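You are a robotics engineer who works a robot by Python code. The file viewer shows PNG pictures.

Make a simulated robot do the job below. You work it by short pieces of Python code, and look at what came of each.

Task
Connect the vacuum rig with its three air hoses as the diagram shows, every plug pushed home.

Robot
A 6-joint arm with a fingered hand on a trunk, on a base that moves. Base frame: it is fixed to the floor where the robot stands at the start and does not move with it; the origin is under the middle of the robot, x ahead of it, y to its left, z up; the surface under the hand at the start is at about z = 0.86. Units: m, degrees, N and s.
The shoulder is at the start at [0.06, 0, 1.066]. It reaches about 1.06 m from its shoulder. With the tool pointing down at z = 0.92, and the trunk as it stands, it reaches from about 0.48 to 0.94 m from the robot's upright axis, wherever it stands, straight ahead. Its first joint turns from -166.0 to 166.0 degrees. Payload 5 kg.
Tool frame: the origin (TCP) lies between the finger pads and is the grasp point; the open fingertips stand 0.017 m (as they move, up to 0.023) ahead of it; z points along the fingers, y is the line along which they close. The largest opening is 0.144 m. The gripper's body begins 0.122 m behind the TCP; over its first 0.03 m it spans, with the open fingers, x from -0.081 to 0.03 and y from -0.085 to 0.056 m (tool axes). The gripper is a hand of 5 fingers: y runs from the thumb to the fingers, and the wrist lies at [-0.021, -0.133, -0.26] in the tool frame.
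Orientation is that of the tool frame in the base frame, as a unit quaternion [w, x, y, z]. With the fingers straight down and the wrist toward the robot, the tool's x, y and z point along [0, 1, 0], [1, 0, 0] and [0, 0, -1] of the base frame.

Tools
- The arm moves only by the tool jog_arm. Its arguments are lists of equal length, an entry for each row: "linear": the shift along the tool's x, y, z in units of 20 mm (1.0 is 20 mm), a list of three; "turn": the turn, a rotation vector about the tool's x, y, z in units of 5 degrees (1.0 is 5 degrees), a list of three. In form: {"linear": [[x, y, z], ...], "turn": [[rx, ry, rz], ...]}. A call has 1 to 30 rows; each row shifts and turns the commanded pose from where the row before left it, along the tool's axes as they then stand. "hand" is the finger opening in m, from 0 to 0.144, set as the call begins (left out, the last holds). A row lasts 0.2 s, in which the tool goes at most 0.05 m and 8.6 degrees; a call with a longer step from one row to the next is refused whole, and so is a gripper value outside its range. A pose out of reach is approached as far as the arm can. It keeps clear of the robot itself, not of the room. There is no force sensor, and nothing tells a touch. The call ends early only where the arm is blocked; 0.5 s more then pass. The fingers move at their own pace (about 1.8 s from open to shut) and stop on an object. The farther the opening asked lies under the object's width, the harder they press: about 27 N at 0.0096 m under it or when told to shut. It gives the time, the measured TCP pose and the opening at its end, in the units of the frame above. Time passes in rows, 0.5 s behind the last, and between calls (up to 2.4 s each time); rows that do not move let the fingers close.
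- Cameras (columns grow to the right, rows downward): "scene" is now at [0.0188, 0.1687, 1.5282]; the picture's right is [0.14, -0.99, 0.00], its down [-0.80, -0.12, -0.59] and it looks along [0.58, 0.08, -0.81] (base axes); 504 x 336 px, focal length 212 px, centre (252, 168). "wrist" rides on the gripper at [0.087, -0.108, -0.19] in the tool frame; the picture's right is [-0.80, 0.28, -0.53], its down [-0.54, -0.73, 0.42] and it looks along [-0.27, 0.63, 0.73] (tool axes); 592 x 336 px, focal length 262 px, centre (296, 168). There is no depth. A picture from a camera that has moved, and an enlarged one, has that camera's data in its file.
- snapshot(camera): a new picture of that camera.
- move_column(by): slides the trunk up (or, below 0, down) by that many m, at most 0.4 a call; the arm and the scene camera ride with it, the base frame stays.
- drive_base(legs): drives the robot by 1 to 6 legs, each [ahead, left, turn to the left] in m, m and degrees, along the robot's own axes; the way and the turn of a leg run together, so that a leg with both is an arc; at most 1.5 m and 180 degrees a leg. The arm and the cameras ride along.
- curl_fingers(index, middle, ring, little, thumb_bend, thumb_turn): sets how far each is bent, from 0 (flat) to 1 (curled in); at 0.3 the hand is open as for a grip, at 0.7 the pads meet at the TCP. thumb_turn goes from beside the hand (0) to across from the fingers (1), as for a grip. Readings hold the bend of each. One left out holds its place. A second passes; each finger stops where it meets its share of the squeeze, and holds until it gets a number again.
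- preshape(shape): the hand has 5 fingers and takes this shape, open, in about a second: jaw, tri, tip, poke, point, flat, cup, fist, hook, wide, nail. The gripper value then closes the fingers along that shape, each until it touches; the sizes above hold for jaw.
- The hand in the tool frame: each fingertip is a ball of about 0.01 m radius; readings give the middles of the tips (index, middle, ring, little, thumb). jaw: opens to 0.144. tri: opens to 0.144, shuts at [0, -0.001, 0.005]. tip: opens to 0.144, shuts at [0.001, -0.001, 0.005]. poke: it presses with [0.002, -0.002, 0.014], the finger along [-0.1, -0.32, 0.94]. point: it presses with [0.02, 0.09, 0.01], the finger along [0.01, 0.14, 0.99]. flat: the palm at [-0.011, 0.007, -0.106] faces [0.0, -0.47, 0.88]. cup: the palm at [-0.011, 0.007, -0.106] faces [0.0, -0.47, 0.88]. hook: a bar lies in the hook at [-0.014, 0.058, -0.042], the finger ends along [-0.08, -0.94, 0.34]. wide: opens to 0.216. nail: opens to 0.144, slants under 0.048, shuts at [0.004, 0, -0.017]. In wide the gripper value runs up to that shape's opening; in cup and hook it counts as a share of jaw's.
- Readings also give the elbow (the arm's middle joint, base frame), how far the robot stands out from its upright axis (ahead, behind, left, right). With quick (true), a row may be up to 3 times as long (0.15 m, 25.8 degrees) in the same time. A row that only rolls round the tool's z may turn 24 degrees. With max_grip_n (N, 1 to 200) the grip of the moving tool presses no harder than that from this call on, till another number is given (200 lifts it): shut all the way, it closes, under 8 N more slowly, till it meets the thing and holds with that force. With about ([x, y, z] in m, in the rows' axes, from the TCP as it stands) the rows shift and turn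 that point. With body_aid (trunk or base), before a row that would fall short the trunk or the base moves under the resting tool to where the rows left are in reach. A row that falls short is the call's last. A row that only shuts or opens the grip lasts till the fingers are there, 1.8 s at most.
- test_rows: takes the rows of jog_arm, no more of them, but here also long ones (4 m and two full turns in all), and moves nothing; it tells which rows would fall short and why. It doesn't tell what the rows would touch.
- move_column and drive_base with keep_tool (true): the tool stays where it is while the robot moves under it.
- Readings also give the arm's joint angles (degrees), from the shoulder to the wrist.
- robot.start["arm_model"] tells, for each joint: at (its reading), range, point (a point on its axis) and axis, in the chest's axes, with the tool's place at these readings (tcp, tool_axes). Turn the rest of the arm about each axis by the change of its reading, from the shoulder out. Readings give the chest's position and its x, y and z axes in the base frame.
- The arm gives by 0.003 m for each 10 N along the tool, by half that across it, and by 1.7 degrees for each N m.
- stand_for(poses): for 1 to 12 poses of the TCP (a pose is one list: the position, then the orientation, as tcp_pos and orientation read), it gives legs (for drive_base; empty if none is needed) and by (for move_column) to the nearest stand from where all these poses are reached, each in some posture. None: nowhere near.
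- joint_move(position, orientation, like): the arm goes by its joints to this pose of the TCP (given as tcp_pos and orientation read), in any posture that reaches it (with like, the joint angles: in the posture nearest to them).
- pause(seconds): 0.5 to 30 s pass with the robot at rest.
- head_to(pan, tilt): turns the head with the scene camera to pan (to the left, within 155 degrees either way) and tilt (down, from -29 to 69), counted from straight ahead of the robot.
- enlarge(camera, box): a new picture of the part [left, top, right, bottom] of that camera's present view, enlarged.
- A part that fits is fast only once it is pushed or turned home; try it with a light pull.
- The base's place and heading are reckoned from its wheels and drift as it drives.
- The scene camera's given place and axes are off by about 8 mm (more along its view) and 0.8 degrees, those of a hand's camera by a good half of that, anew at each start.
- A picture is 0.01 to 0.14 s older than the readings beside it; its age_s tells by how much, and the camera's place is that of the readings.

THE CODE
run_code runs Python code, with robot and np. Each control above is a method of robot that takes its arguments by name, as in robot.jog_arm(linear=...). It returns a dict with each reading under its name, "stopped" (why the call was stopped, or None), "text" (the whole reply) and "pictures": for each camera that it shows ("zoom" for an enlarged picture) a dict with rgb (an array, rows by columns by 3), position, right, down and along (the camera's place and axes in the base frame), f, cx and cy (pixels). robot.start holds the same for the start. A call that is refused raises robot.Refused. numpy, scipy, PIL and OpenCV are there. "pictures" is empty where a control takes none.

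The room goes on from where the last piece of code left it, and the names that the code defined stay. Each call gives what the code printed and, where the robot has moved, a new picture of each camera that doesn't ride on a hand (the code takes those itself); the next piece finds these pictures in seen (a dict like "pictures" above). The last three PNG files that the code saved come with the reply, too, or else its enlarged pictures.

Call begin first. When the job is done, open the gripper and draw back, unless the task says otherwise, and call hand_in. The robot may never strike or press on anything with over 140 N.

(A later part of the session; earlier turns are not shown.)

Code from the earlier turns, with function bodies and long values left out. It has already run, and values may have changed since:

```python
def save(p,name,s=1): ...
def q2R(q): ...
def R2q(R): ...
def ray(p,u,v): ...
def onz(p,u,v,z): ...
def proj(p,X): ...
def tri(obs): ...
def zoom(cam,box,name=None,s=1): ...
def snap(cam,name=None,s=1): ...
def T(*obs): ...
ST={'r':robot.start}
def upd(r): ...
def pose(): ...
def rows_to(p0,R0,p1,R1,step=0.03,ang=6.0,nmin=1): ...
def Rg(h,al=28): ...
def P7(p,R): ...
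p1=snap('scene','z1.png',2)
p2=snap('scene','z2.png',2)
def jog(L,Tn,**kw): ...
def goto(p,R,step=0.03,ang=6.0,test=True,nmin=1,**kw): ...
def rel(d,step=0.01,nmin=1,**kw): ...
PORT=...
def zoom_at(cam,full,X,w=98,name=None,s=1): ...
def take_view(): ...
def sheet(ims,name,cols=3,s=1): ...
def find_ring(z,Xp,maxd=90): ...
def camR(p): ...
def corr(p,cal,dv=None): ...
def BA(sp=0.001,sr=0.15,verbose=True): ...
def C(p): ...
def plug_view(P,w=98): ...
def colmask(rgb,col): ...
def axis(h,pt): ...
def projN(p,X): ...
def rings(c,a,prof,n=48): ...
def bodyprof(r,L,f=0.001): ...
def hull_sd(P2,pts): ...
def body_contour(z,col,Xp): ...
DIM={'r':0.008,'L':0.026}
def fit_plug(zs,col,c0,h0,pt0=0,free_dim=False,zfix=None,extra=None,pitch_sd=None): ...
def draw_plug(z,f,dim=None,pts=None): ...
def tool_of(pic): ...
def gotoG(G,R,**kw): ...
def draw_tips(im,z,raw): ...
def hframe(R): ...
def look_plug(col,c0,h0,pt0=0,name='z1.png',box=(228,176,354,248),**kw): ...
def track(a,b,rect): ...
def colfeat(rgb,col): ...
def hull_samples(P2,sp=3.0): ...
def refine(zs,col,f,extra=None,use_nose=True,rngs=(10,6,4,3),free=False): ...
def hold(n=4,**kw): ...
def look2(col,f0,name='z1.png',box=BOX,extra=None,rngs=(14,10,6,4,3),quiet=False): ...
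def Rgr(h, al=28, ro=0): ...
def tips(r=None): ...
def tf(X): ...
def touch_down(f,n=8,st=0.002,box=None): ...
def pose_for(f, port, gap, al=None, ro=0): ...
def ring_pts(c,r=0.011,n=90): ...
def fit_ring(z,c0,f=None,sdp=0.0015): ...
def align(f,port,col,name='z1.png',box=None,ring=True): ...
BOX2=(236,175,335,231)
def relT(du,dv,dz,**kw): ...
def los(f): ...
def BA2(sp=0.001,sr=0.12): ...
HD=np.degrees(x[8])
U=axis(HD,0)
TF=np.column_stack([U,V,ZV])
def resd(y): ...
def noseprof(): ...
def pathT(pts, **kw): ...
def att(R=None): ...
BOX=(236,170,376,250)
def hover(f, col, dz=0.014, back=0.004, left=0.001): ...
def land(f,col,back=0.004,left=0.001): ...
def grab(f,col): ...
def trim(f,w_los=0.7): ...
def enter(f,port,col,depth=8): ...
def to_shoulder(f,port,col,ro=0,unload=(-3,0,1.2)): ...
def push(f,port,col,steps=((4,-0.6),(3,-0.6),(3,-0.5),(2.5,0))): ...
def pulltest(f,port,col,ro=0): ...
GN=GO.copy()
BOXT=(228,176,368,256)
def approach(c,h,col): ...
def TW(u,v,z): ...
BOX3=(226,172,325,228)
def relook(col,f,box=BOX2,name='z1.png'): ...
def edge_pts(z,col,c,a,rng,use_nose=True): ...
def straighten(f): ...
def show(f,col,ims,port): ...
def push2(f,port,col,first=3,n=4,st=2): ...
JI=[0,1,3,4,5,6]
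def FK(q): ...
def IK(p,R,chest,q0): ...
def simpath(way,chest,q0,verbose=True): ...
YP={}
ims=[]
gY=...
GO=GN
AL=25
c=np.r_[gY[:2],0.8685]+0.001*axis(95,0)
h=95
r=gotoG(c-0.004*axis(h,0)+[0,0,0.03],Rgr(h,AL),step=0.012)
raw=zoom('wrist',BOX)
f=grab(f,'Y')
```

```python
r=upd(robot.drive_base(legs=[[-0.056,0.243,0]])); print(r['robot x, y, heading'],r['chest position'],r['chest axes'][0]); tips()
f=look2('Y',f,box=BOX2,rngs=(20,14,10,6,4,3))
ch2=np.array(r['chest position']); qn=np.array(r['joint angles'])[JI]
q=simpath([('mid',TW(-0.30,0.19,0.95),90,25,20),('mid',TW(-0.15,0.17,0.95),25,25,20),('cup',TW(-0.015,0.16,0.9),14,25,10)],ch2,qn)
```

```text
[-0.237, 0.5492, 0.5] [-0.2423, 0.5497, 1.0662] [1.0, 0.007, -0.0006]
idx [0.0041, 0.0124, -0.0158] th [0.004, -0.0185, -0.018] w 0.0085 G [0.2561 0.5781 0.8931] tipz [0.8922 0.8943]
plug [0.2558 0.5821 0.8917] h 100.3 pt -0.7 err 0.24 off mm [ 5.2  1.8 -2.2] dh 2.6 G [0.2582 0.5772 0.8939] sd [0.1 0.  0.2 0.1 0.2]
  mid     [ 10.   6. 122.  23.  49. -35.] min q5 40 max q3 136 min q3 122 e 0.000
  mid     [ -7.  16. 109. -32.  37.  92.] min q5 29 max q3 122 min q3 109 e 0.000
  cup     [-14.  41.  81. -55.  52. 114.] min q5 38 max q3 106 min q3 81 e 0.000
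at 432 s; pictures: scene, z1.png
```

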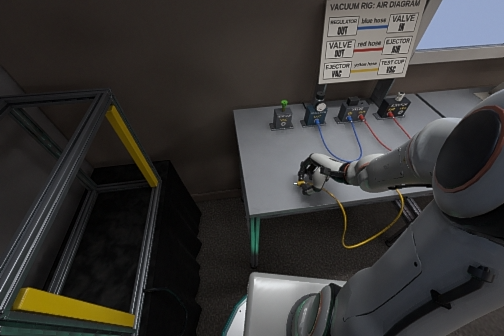

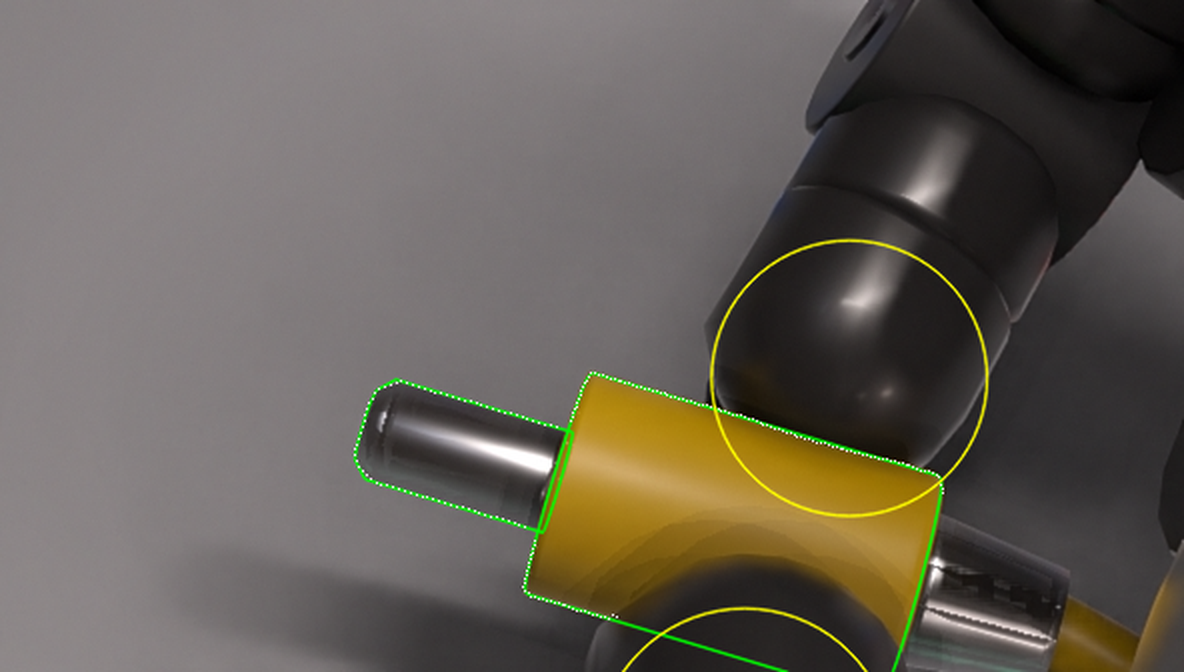

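```python
zs=zoom('scene',[290,140,450,260],'z1.png',2); full=C(snap('wrist','w.png',2))
print('Y1 was at px',proj(zs,YP['Y1'][0])*2, 'wrist',proj(full,YP['Y1'][0])*2)
```

```text
Y1 was at px [454.1101 154.4271] wrist [1139.9541  486.321 ]
at 435 s; pictures: z1.png, w.png
```

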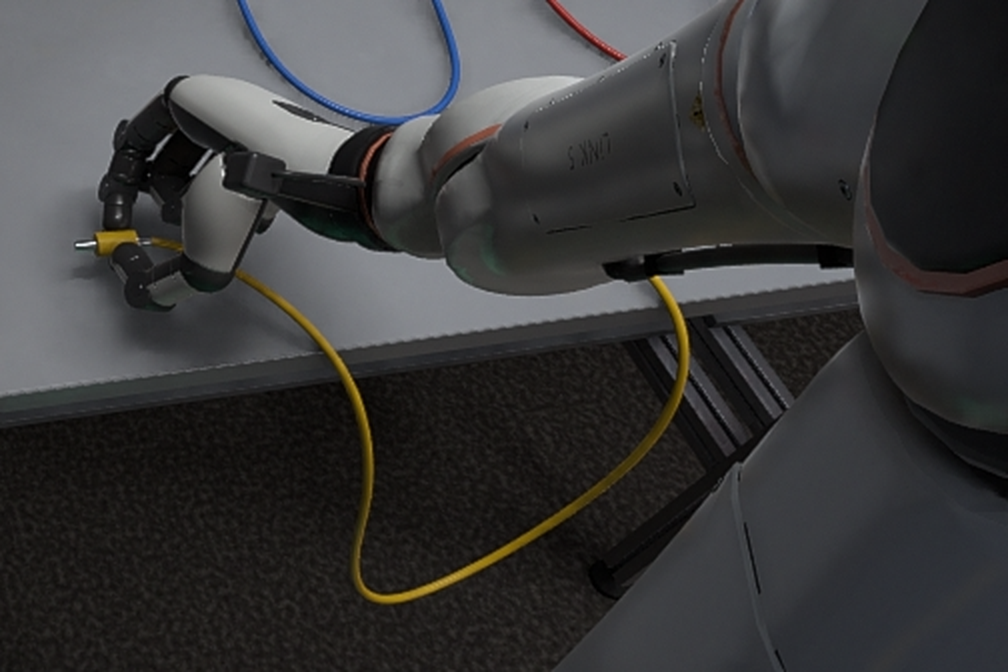

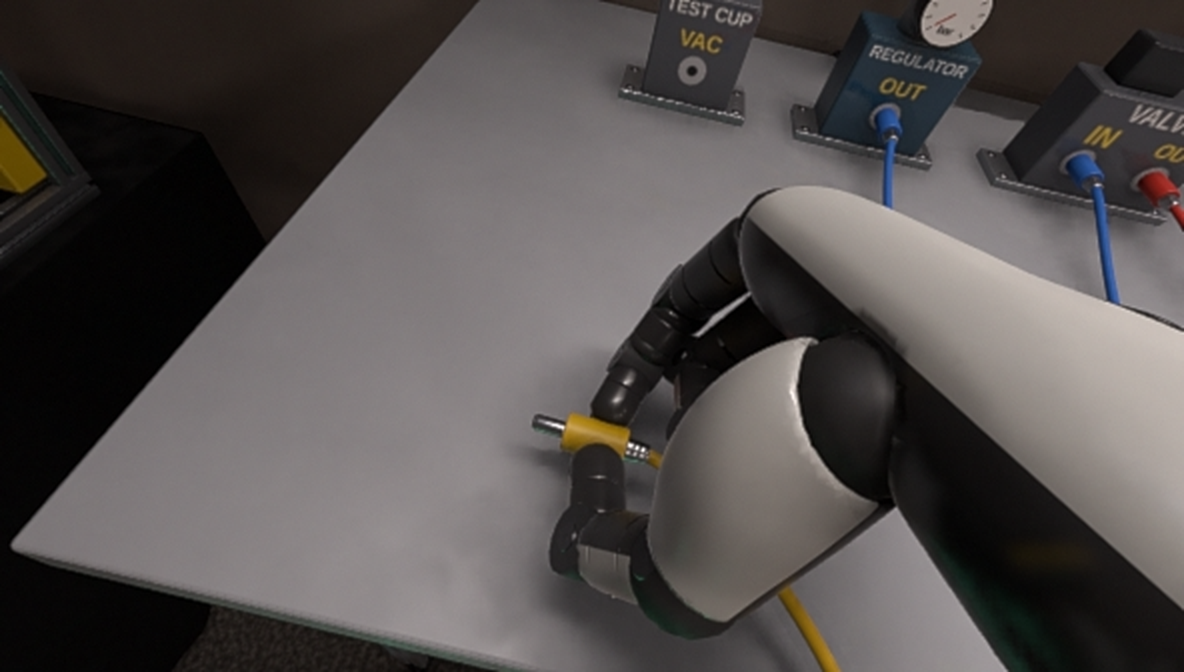

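```python
r=gotoG(TW(-0.29,0.185,0.945),Rgr(88,25,20),step=0.008,ang=3); tips()
r=gotoG(TW(-0.15,0.17,0.95),Rgr(25,25,20),step=0.008,ang=3); tips(); print(r['joint angles'])
f=look2('Y',f,box=BOX2,rngs=(20,14,10,6,4,3)); zs=zoom('scene',[270,100,450,220],'z2.png',2); full=C(snap('wrist','w.png',2))
```

```text
idx [0.0059, 0.0122, -0.0152] th [0.0048, -0.0172, -0.0183] w 0.0067 G [0.3017 0.5958 0.9457] tipz [0.9409 0.9533]
idx [0.0037, 0.0133, -0.0151] th [0.0048, -0.0172, -0.0183] w 0.0079 G [0.4411 0.6158 0.9505] tipz [0.9444 0.9579]
[-6.9, 15.2, 0.0, 109.9, -32.4, 36.5, 92.7]
plug [0.4459 0.6204 0.945 ] h 25.3 pt 1.5 err 0.22 off mm [ 6.   2.2 -3.8] dh 0.5 G [0.4413 0.6159 0.9488] sd [0.1 0.  0.4 0.1 0.3]
at 443 s; pictures: scene, z1.png, z2.png, w.png
```

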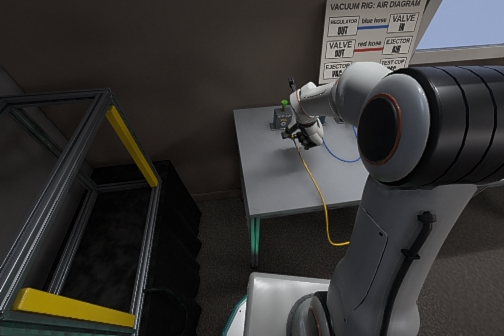

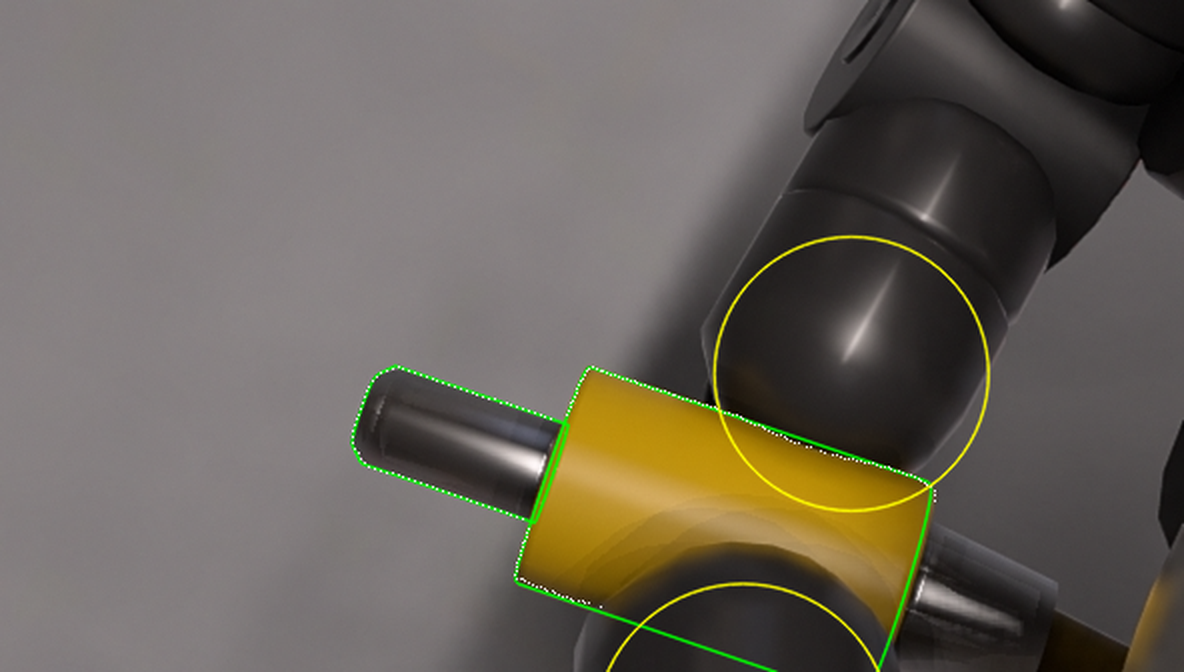

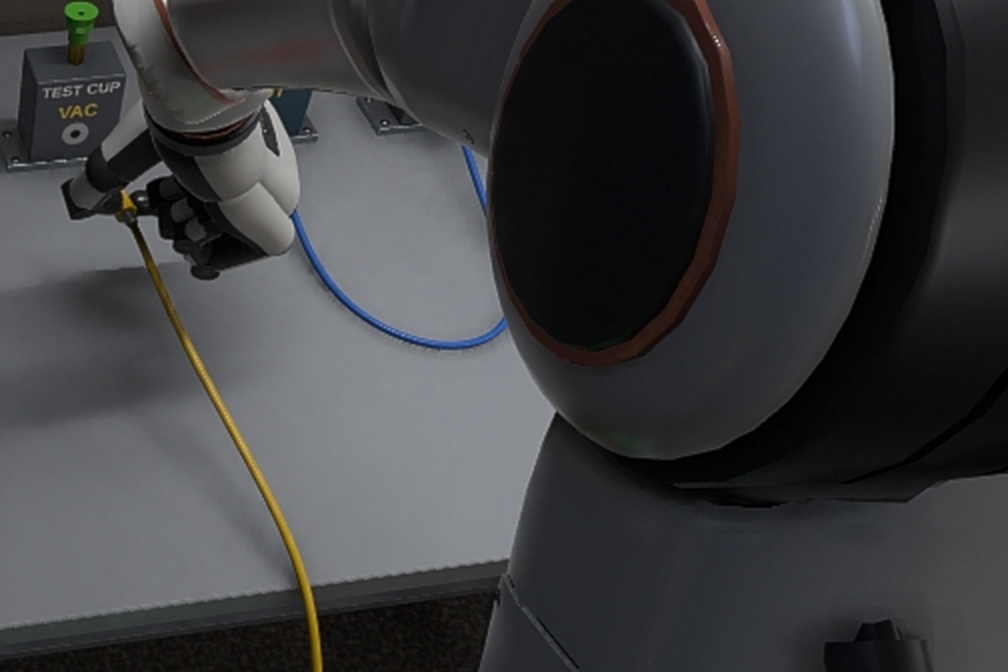

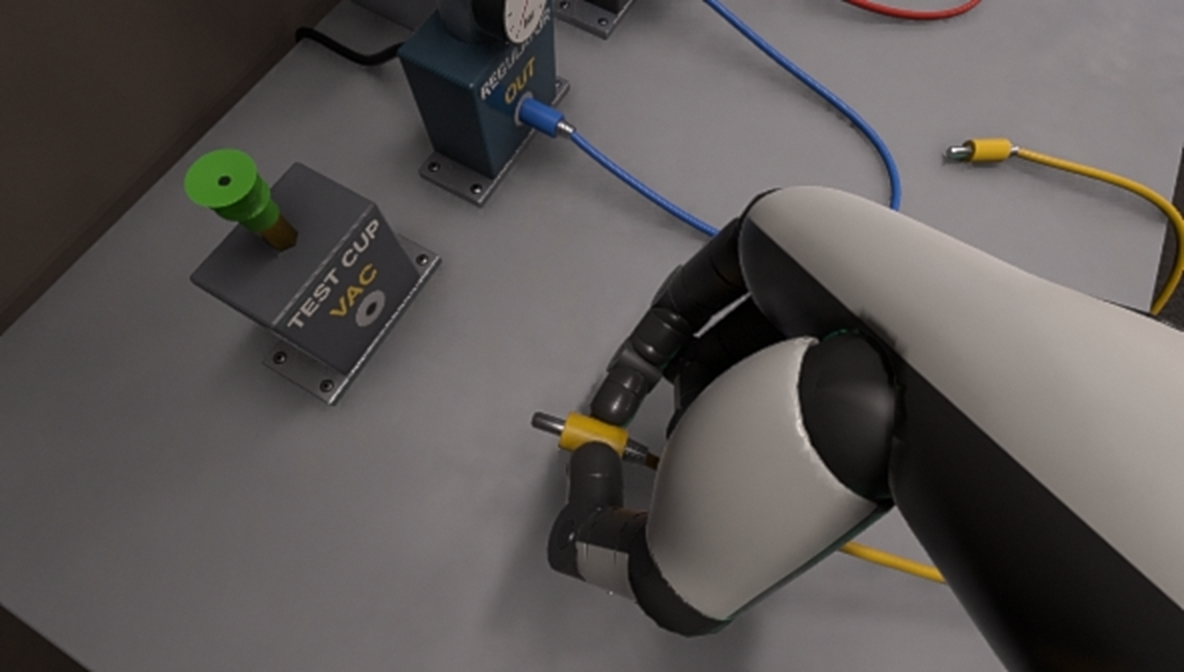

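```python
PORT0={k:v.copy() for k,v in PORT.items()}; HD0=HD
z=C(zoom_at('wrist',full,PORT['cup'])); b=find_ring(z,PORT['cup'],120); cu=onz(z,*((b[0]+b[1])/2),0.896); print('cup',cu,cu-PORT0['cup'])
# heading from the plate screws of cup and regulator (u=+6.3 mm, z=0.8712)
s1=onz(full,327/2,385/2,0.8712); s2=onz(full,422/2,260/2,0.8712); s3=onz(full,476/2,188/2,0.8712); s4=onz(full,604/2,23/2,0.8712)
for a_,b_ in ((s1,s2),(s1,s3),(s1,s4)): print(np.degrees(np.arctan2(*(a_-b_)[[1,0]]))-90)
print('Y1',tf(onz(full,992/2,150/2,0.868)))
for k in PORT: PORT[k]=PORT0[k]+(cu-PORT0['cup'])
p,R=pose_for(f,'cup',0.02,ro=15); r=goto(p,R,step=0.008,ang=3); tips()
f=look2('Y',f,box=BOX2,name=None,rngs=(20,14,10,6,4,3))
snap('wrist','w.png',2); f=align(f,'cup','Y',box=BOX3,name='z2.png'); los(f)
```

```text
cup [0.5856 0.647  0.896 ] [-0.0028  0.0043  0.    ]
14.130156640229501
14.2811625333498
13.916367130367647
Y1 [-0.288  -0.1562  0.868 ]
idx [0.0059, 0.0131, -0.0168] th [0.0043, -0.0185, -0.0173] w 0.0084 G [0.5351 0.6314 0.9008] tipz [0.8981 0.9062]
plug [0.5412 0.6356 0.8963] h 14.4 pt -0.6 err 0.28 off mm [ 5.6  2.5 -2.7] dh 1.4 G [0.5363 0.6319 0.899 ] sd [0.  0.  0.2 0.1 0.3]
plug [0.5411 0.6357 0.8965] h 14.8 pt -0.5 err 0.25 off mm [ 5.5  2.6 -2.5] dh 1.8 G [0.5363 0.6319 0.899 ] sd [0.  0.1 0.2 0.1 0.3]
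tip-port by arm (u,v,z) mm [-19.3   0.2   0.3]
tip-ring by picture mm [-21.5   0.6   1. ] ring-port [ 2.2 -0.4 -0.8] score 15.0 sd [0.1 0.1 0.5]
perp: pic 0.4 arm 0.2 | along LOS: pic 1.2 arm 0.3
at 447 s; pictures: scene, w.png, z2.png
```

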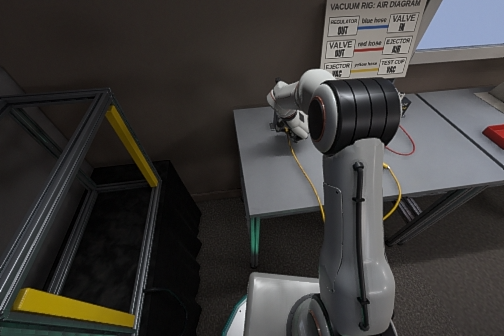

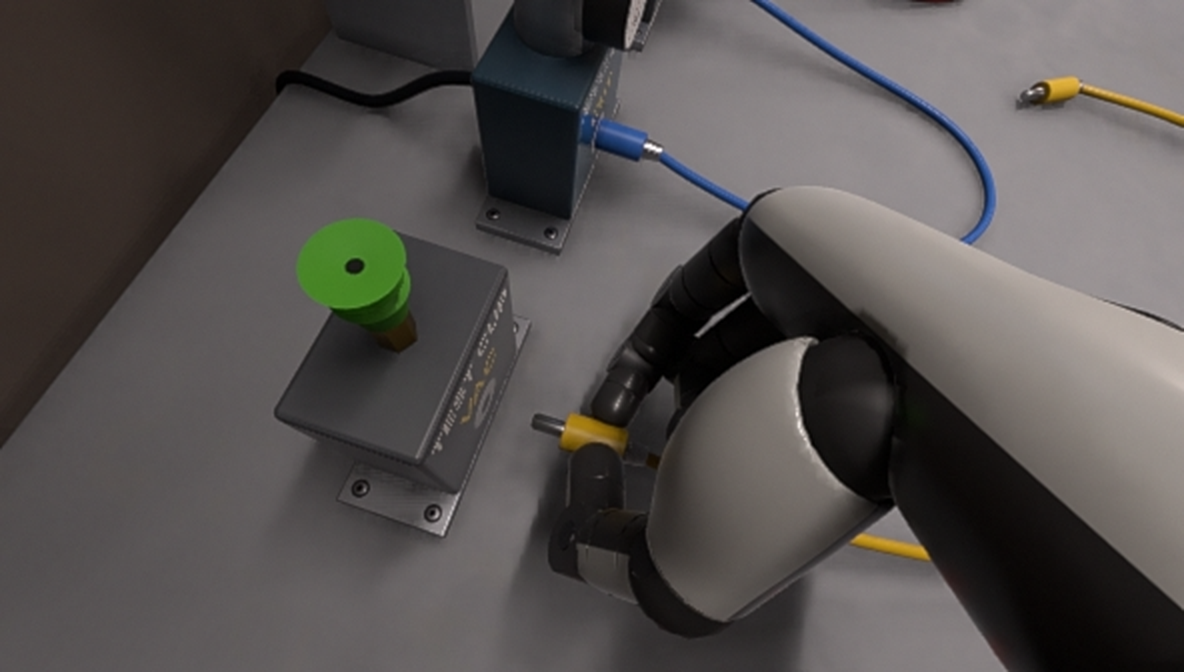

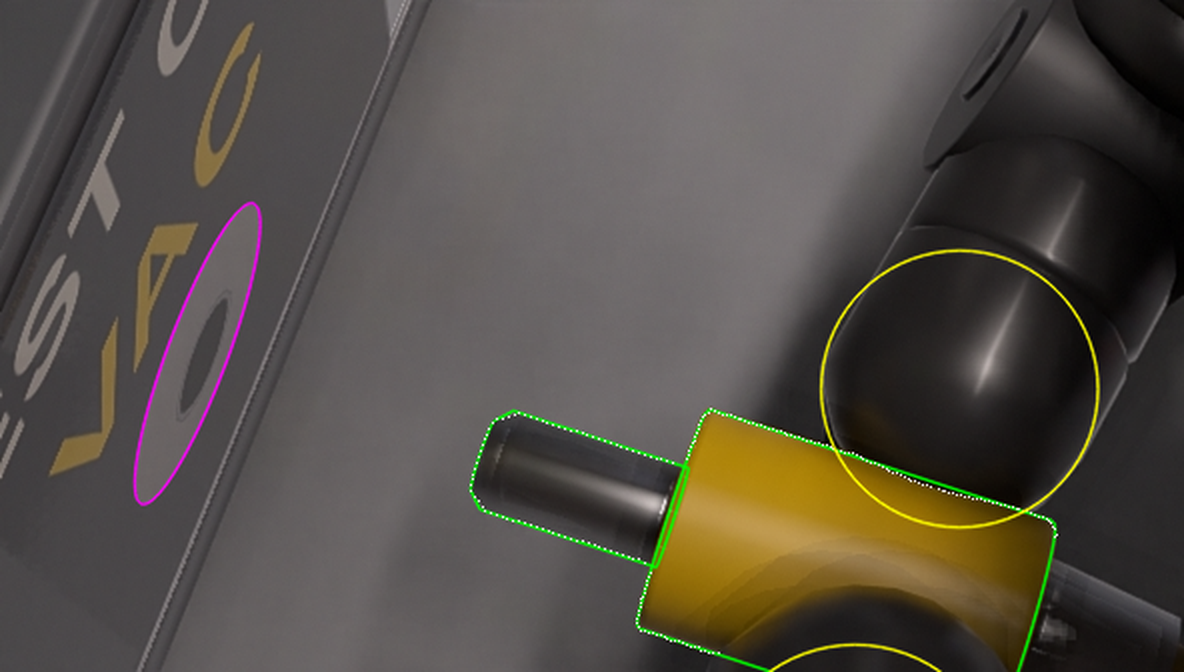

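```python
LOSB=0.0002; PORT['cup']=PORT['cup']+U*0.0012
f=enter(f,'cup','Y')
```

```text
perp: pic 0.4 arm 0.2 | along LOS: pic 1.2 arm 0.3
plug [0.5549 0.6373 0.8957] h 14.9 pt -0.5 err 0.32 off mm [ 5.5  2.6 -2.5] dh 1.9 G [0.5501 0.6335 0.8982] sd [0.  0.1 0.2 0.1 0.3]
tip-port by arm (u,v,z) mm [-6.8 -1.5 -0.5]
tip-ring by picture mm [-10.    0.2   0.5] ring-port [ 3.2 -1.7 -1.1] score 14.8 sd [0.1 0.1 0.6]
perp: pic 0.1 arm -1.3 | along LOS: pic 0.6 arm -0.8
plug [0.5599 0.6386 0.8963] h 15.0 pt -0.6 err 0.30 off mm [ 5.5  2.7 -2.1] dh 1.9 G [0.5552 0.6347 0.8984] sd [0.  0.  0.2 0.1 0.3]
tip-port by arm (u,v,z) mm [-1.6 -1.5  0. ]
tip-ring by picture mm [-2.7  0.5 -0.3] ring-port [ 1.1 -2.   0.3] score 13.0 sd [0.1 0.2 0.7]
perp: pic 0.6 arm -1.5 | along LOS: pic -0.2 arm -0.3
idx [0.0059, 0.0131, -0.0168] th [0.0043, -0.0185, -0.0173] w 0.0086 G [0.5593 0.6368 0.8997] tipz [0.897  0.9051]
plug [0.5652 0.6422 0.8976] h 15.5 pt 0.5 err 0.37 off mm [ 5.3  2.7 -2.1] dh 2.5 G [0.5607 0.6383 0.8997] sd [0.  0.1 0.2 0.1 0.3]
tip-port by arm (u,v,z) mm [4.5 1.  1.9]
depth approx 3.4
at 450 s; pictures: scene, z1.png, z2.png
```

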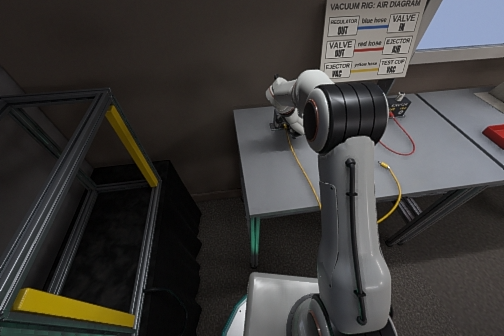

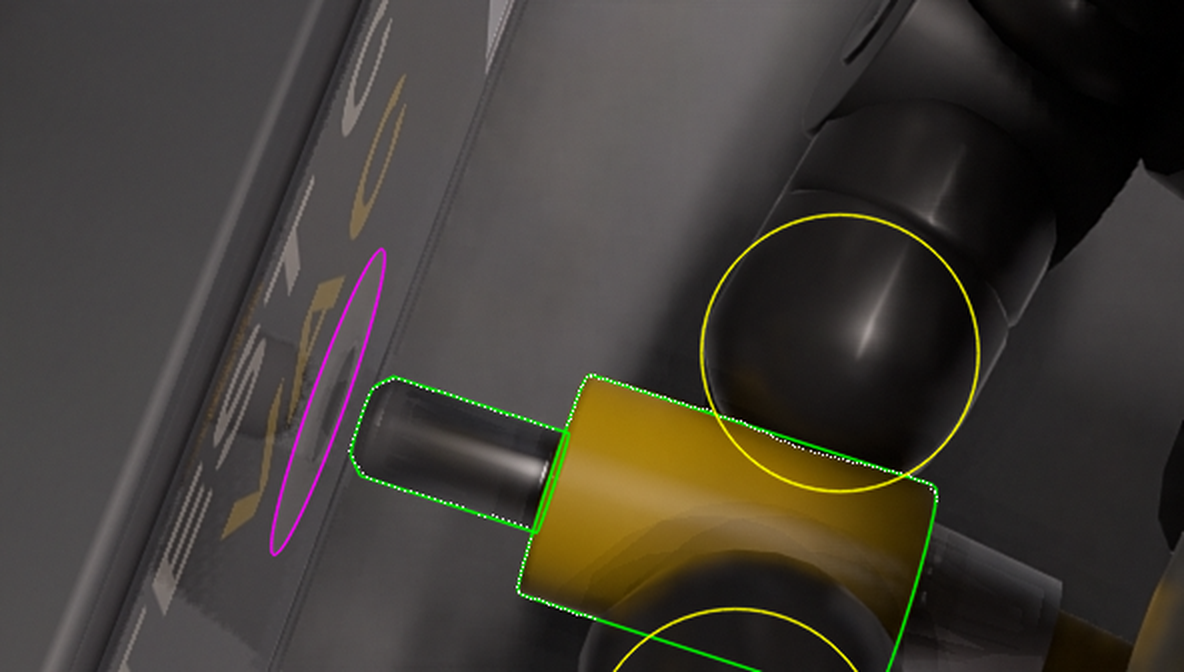

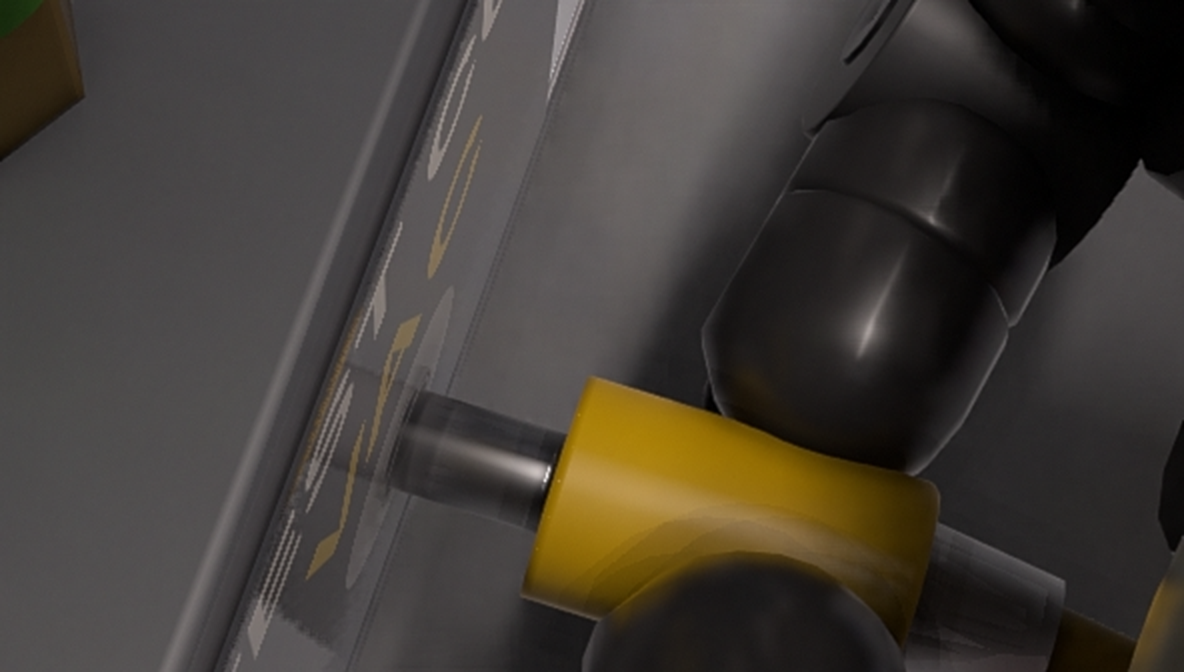

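```python
ims=[]
for du,dv,dz in ((5,0.3,-0.4),(3,0.2,-0.5),(2.5,0,-0.4)):
    r=relT(du,dv,dz,step=0.0018); tips(); f=show(f,'Y',ims,'cup')
sheet(ims,'s.png',2,1.3)
```

```text
idx [0.0059, 0.0131, -0.0168] th [0.003, -0.0172, -0.0183] w 0.0077 G [0.5638 0.6379 0.8997] tipz [0.897  0.9052]
plug [0.5695 0.6415 0.8965] h 16.0 pt 1.4 err 0.21 off mm [ 4.8  2.5 -1.7] dh 3.2 G [0.5655 0.638  0.8982] sd [0.  0.1 0.3 0.3 1.1]
   body front [-5.4 -1.4  0.5]
idx [0.0059, 0.0131, -0.0168] th [0.003, -0.0172, -0.0183] w 0.0081 G [0.5651 0.637  0.9002] tipz [0.8975 0.9057]
plug [0.5692 0.6424 0.8977] h 16.7 pt 1.1 err 0.24 off mm [ 4.4  2.4 -1.5] dh 3.9 G [0.5654 0.6391 0.8992] sd [0.  0.1 0.3 0.1 0.5]
   body front [-5.5 -0.4  1.7]
idx [0.0048, 0.0127, -0.0172] th [0.0024, -0.016, -0.0188] w 0.0082 G [0.5667 0.6375 0.899 ] tipz [0.8963 0.9044]
plug [0.5716 0.6383 0.8823] h 17.2 pt 0.9 err 0.23 off mm [  3.9  -1.4 -16. ] dh 4.3 G [0.5674 0.6388 0.8983] sd [0.1 0.1 0.4 0.2 0.5]
   body front [ -4.2  -5.  -13.7]
at 453 s; pictures: scene, s.png
```

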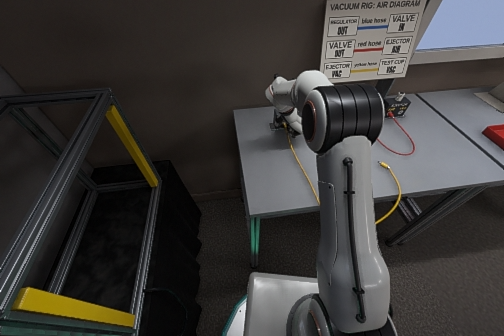

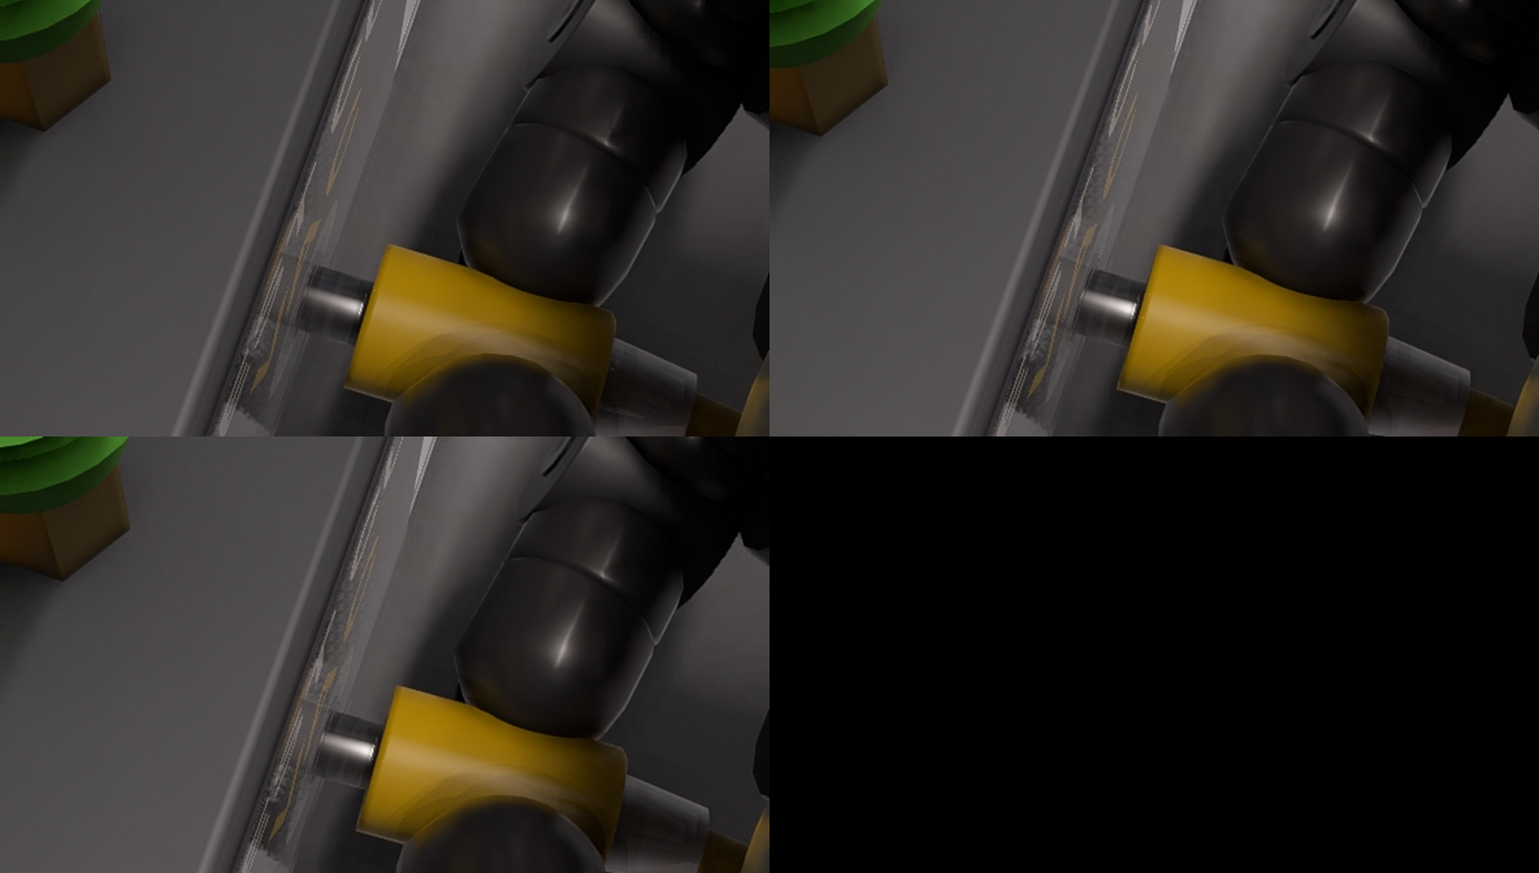

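```python
def show(f,col,ims,port):
    d=list(refine.__defaults__); d[1]=False; old=refine.__defaults__; refine.__defaults__=tuple(d)
    try: f=look2(col,f,box=BOX2,name=None,rngs=(20,14,10,6,4,3),extra=lambda x:np.array([(x[2]-0.8967)/0.0004,(x[4]*1000)/3.0]))
    finally: refine.__defaults__=old
    print('   body front',np.round(TF.T@(f['c']+U*DIM['L']/2-PORT[port])*1000,1)); ims.append(f['raw']['rgb']); return f
f=show(dict(c=PORT['cup']-U*0.017,h=16,pt=0),'Y',[],'cup')
r=relT(1,1,0)
f=to_shoulder(f,'cup','Y',ro=15,unload=(-4,0,0.9))
```

```text
plug [0.5703 0.642  0.8967] h 17.1 pt 0.9 err 0.28 off mm [ 3.5  2.5 -1.6] dh 4.3 G [0.5674 0.6388 0.8983] sd [0.  0.  0.2 0.3 1.2]
   body front [-4.6 -1.1  0.7]
plug [0.5712 0.6432 0.897 ] h 14.7 pt 1.3 err 0.22 off mm [ 3.3  2.2 -1.7] dh 1.7 G [0.5685 0.6403 0.8986] sd [0.  0.  0.1 0.2 0.7]
   body front [-3.4 -0.1  1. ]
plug [0.5701 0.6438 0.8965] h 16.8 pt 9.1 err 0.25 off mm [19.8  1.3  0.3] dh 3.4 G [0.5512 0.6379 0.8962] sd [0.  0.  0.1 0.1 0.4]
   body front [-4.3  0.7  0.5]
residual [-0.205  -0.5475  0.7314]
idx [0.0054, 0.01, -0.0162] th [0.0027, -0.0152, -0.0183] w 0.0021 G [0.5491 0.6353 0.8955] tipz [0.893  0.9002]
plug [0.5703 0.6435 0.8967] h 15.0 pt 1.6 err 0.16 off mm [20.5  1.9  0.8] dh 1.6 G [0.5508 0.6369 0.8959] sd [0.  0.  0.1 0.1 0.4]
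   body front [-4.2  0.4  0.7]
at 461 s; pictures: scene, s.png
```

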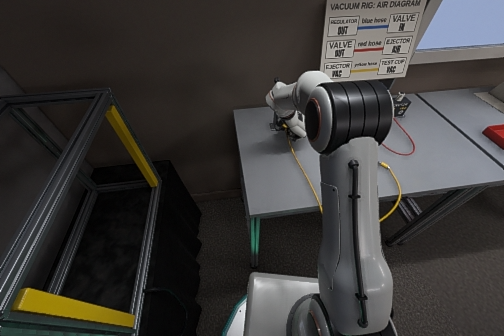

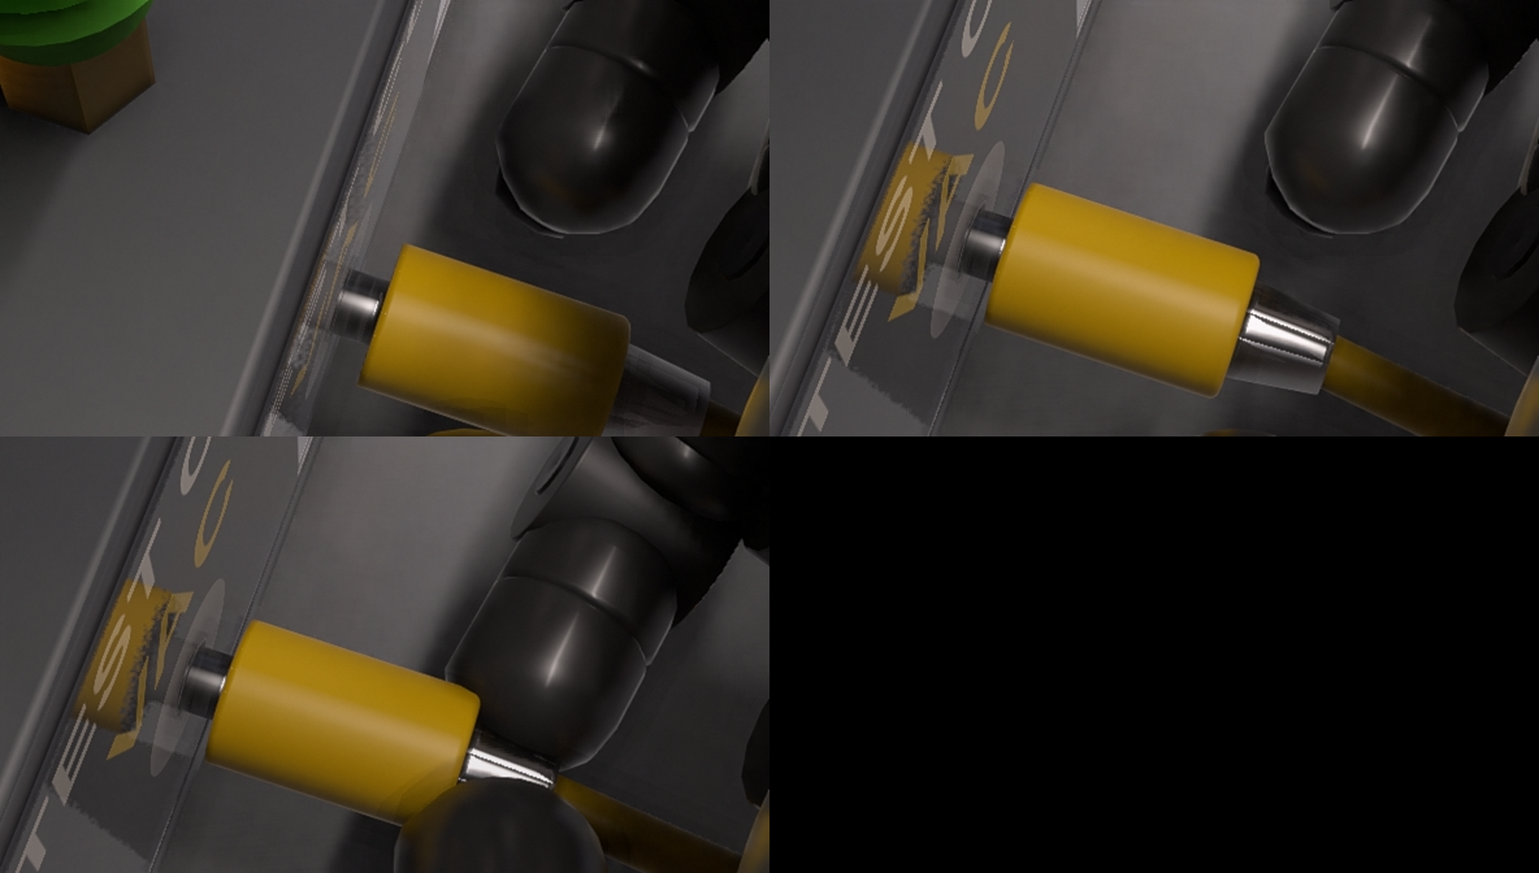

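```python
r=relT(0,0.3,0.8); f=show(dict(c=f['c'],h=HD,pt=0),'Y',[],'cup')
f=push2(f,'cup','Y',first=4,n=4,st=2)
```

```text
plug [0.5697 0.6425 0.8969] h 14.3 pt 0.3 err 0.21 off mm [20.9  1.7 -0.1] dh 1.0 G [0.5498 0.636  0.897 ] sd [0.  0.  0.1 0.1 0.4]
   body front [-5.  -0.5  0.9]
plug [0.5703 0.643  0.8962] h 15.3 pt 1.2 err 0.21 off mm [20.4  1.7  0.6] dh 2.2 G [0.5509 0.6367 0.8956] sd [0.  0.  0.1 0.1 0.5]
   body front [-4.3 -0.2  0.2]
plug [0.5707 0.6429 0.8961] h 15.6 pt 1.6 err 0.22 off mm [20.2  1.8  0.7] dh 2.5 G [0.5515 0.6366 0.8953] sd [0.  0.  0.1 0.1 0.5]
   body front [-3.9 -0.3  0.1]
plug [0.5755 0.6439 0.897 ] h 16.9 pt 7.2 err 0.25 off mm [20.6  1.6 -0.1] dh 3.8 G [0.5558 0.6377 0.897 ] sd [0.  0.  0.1 0.2 0.6]
   body front [ 1.  -0.5  1. ]
plug [0.5747 0.6436 0.8966] h 15.1 pt 0.7 err 0.21 off mm [20.1  1.7  0.4] dh 2.2 G [0.5556 0.6375 0.8961] sd [0.  0.  0.1 0.1 0.5]
   body front [ 0.2 -0.6  0.6]
idx [0.0046, 0.0112, -0.015] th [0.002, -0.0144, -0.0169] w 0.0007 G [0.5555 0.6378 0.896 ] tipz [0.8918 0.8991]
at 465 s; pictures: scene, s.png
```

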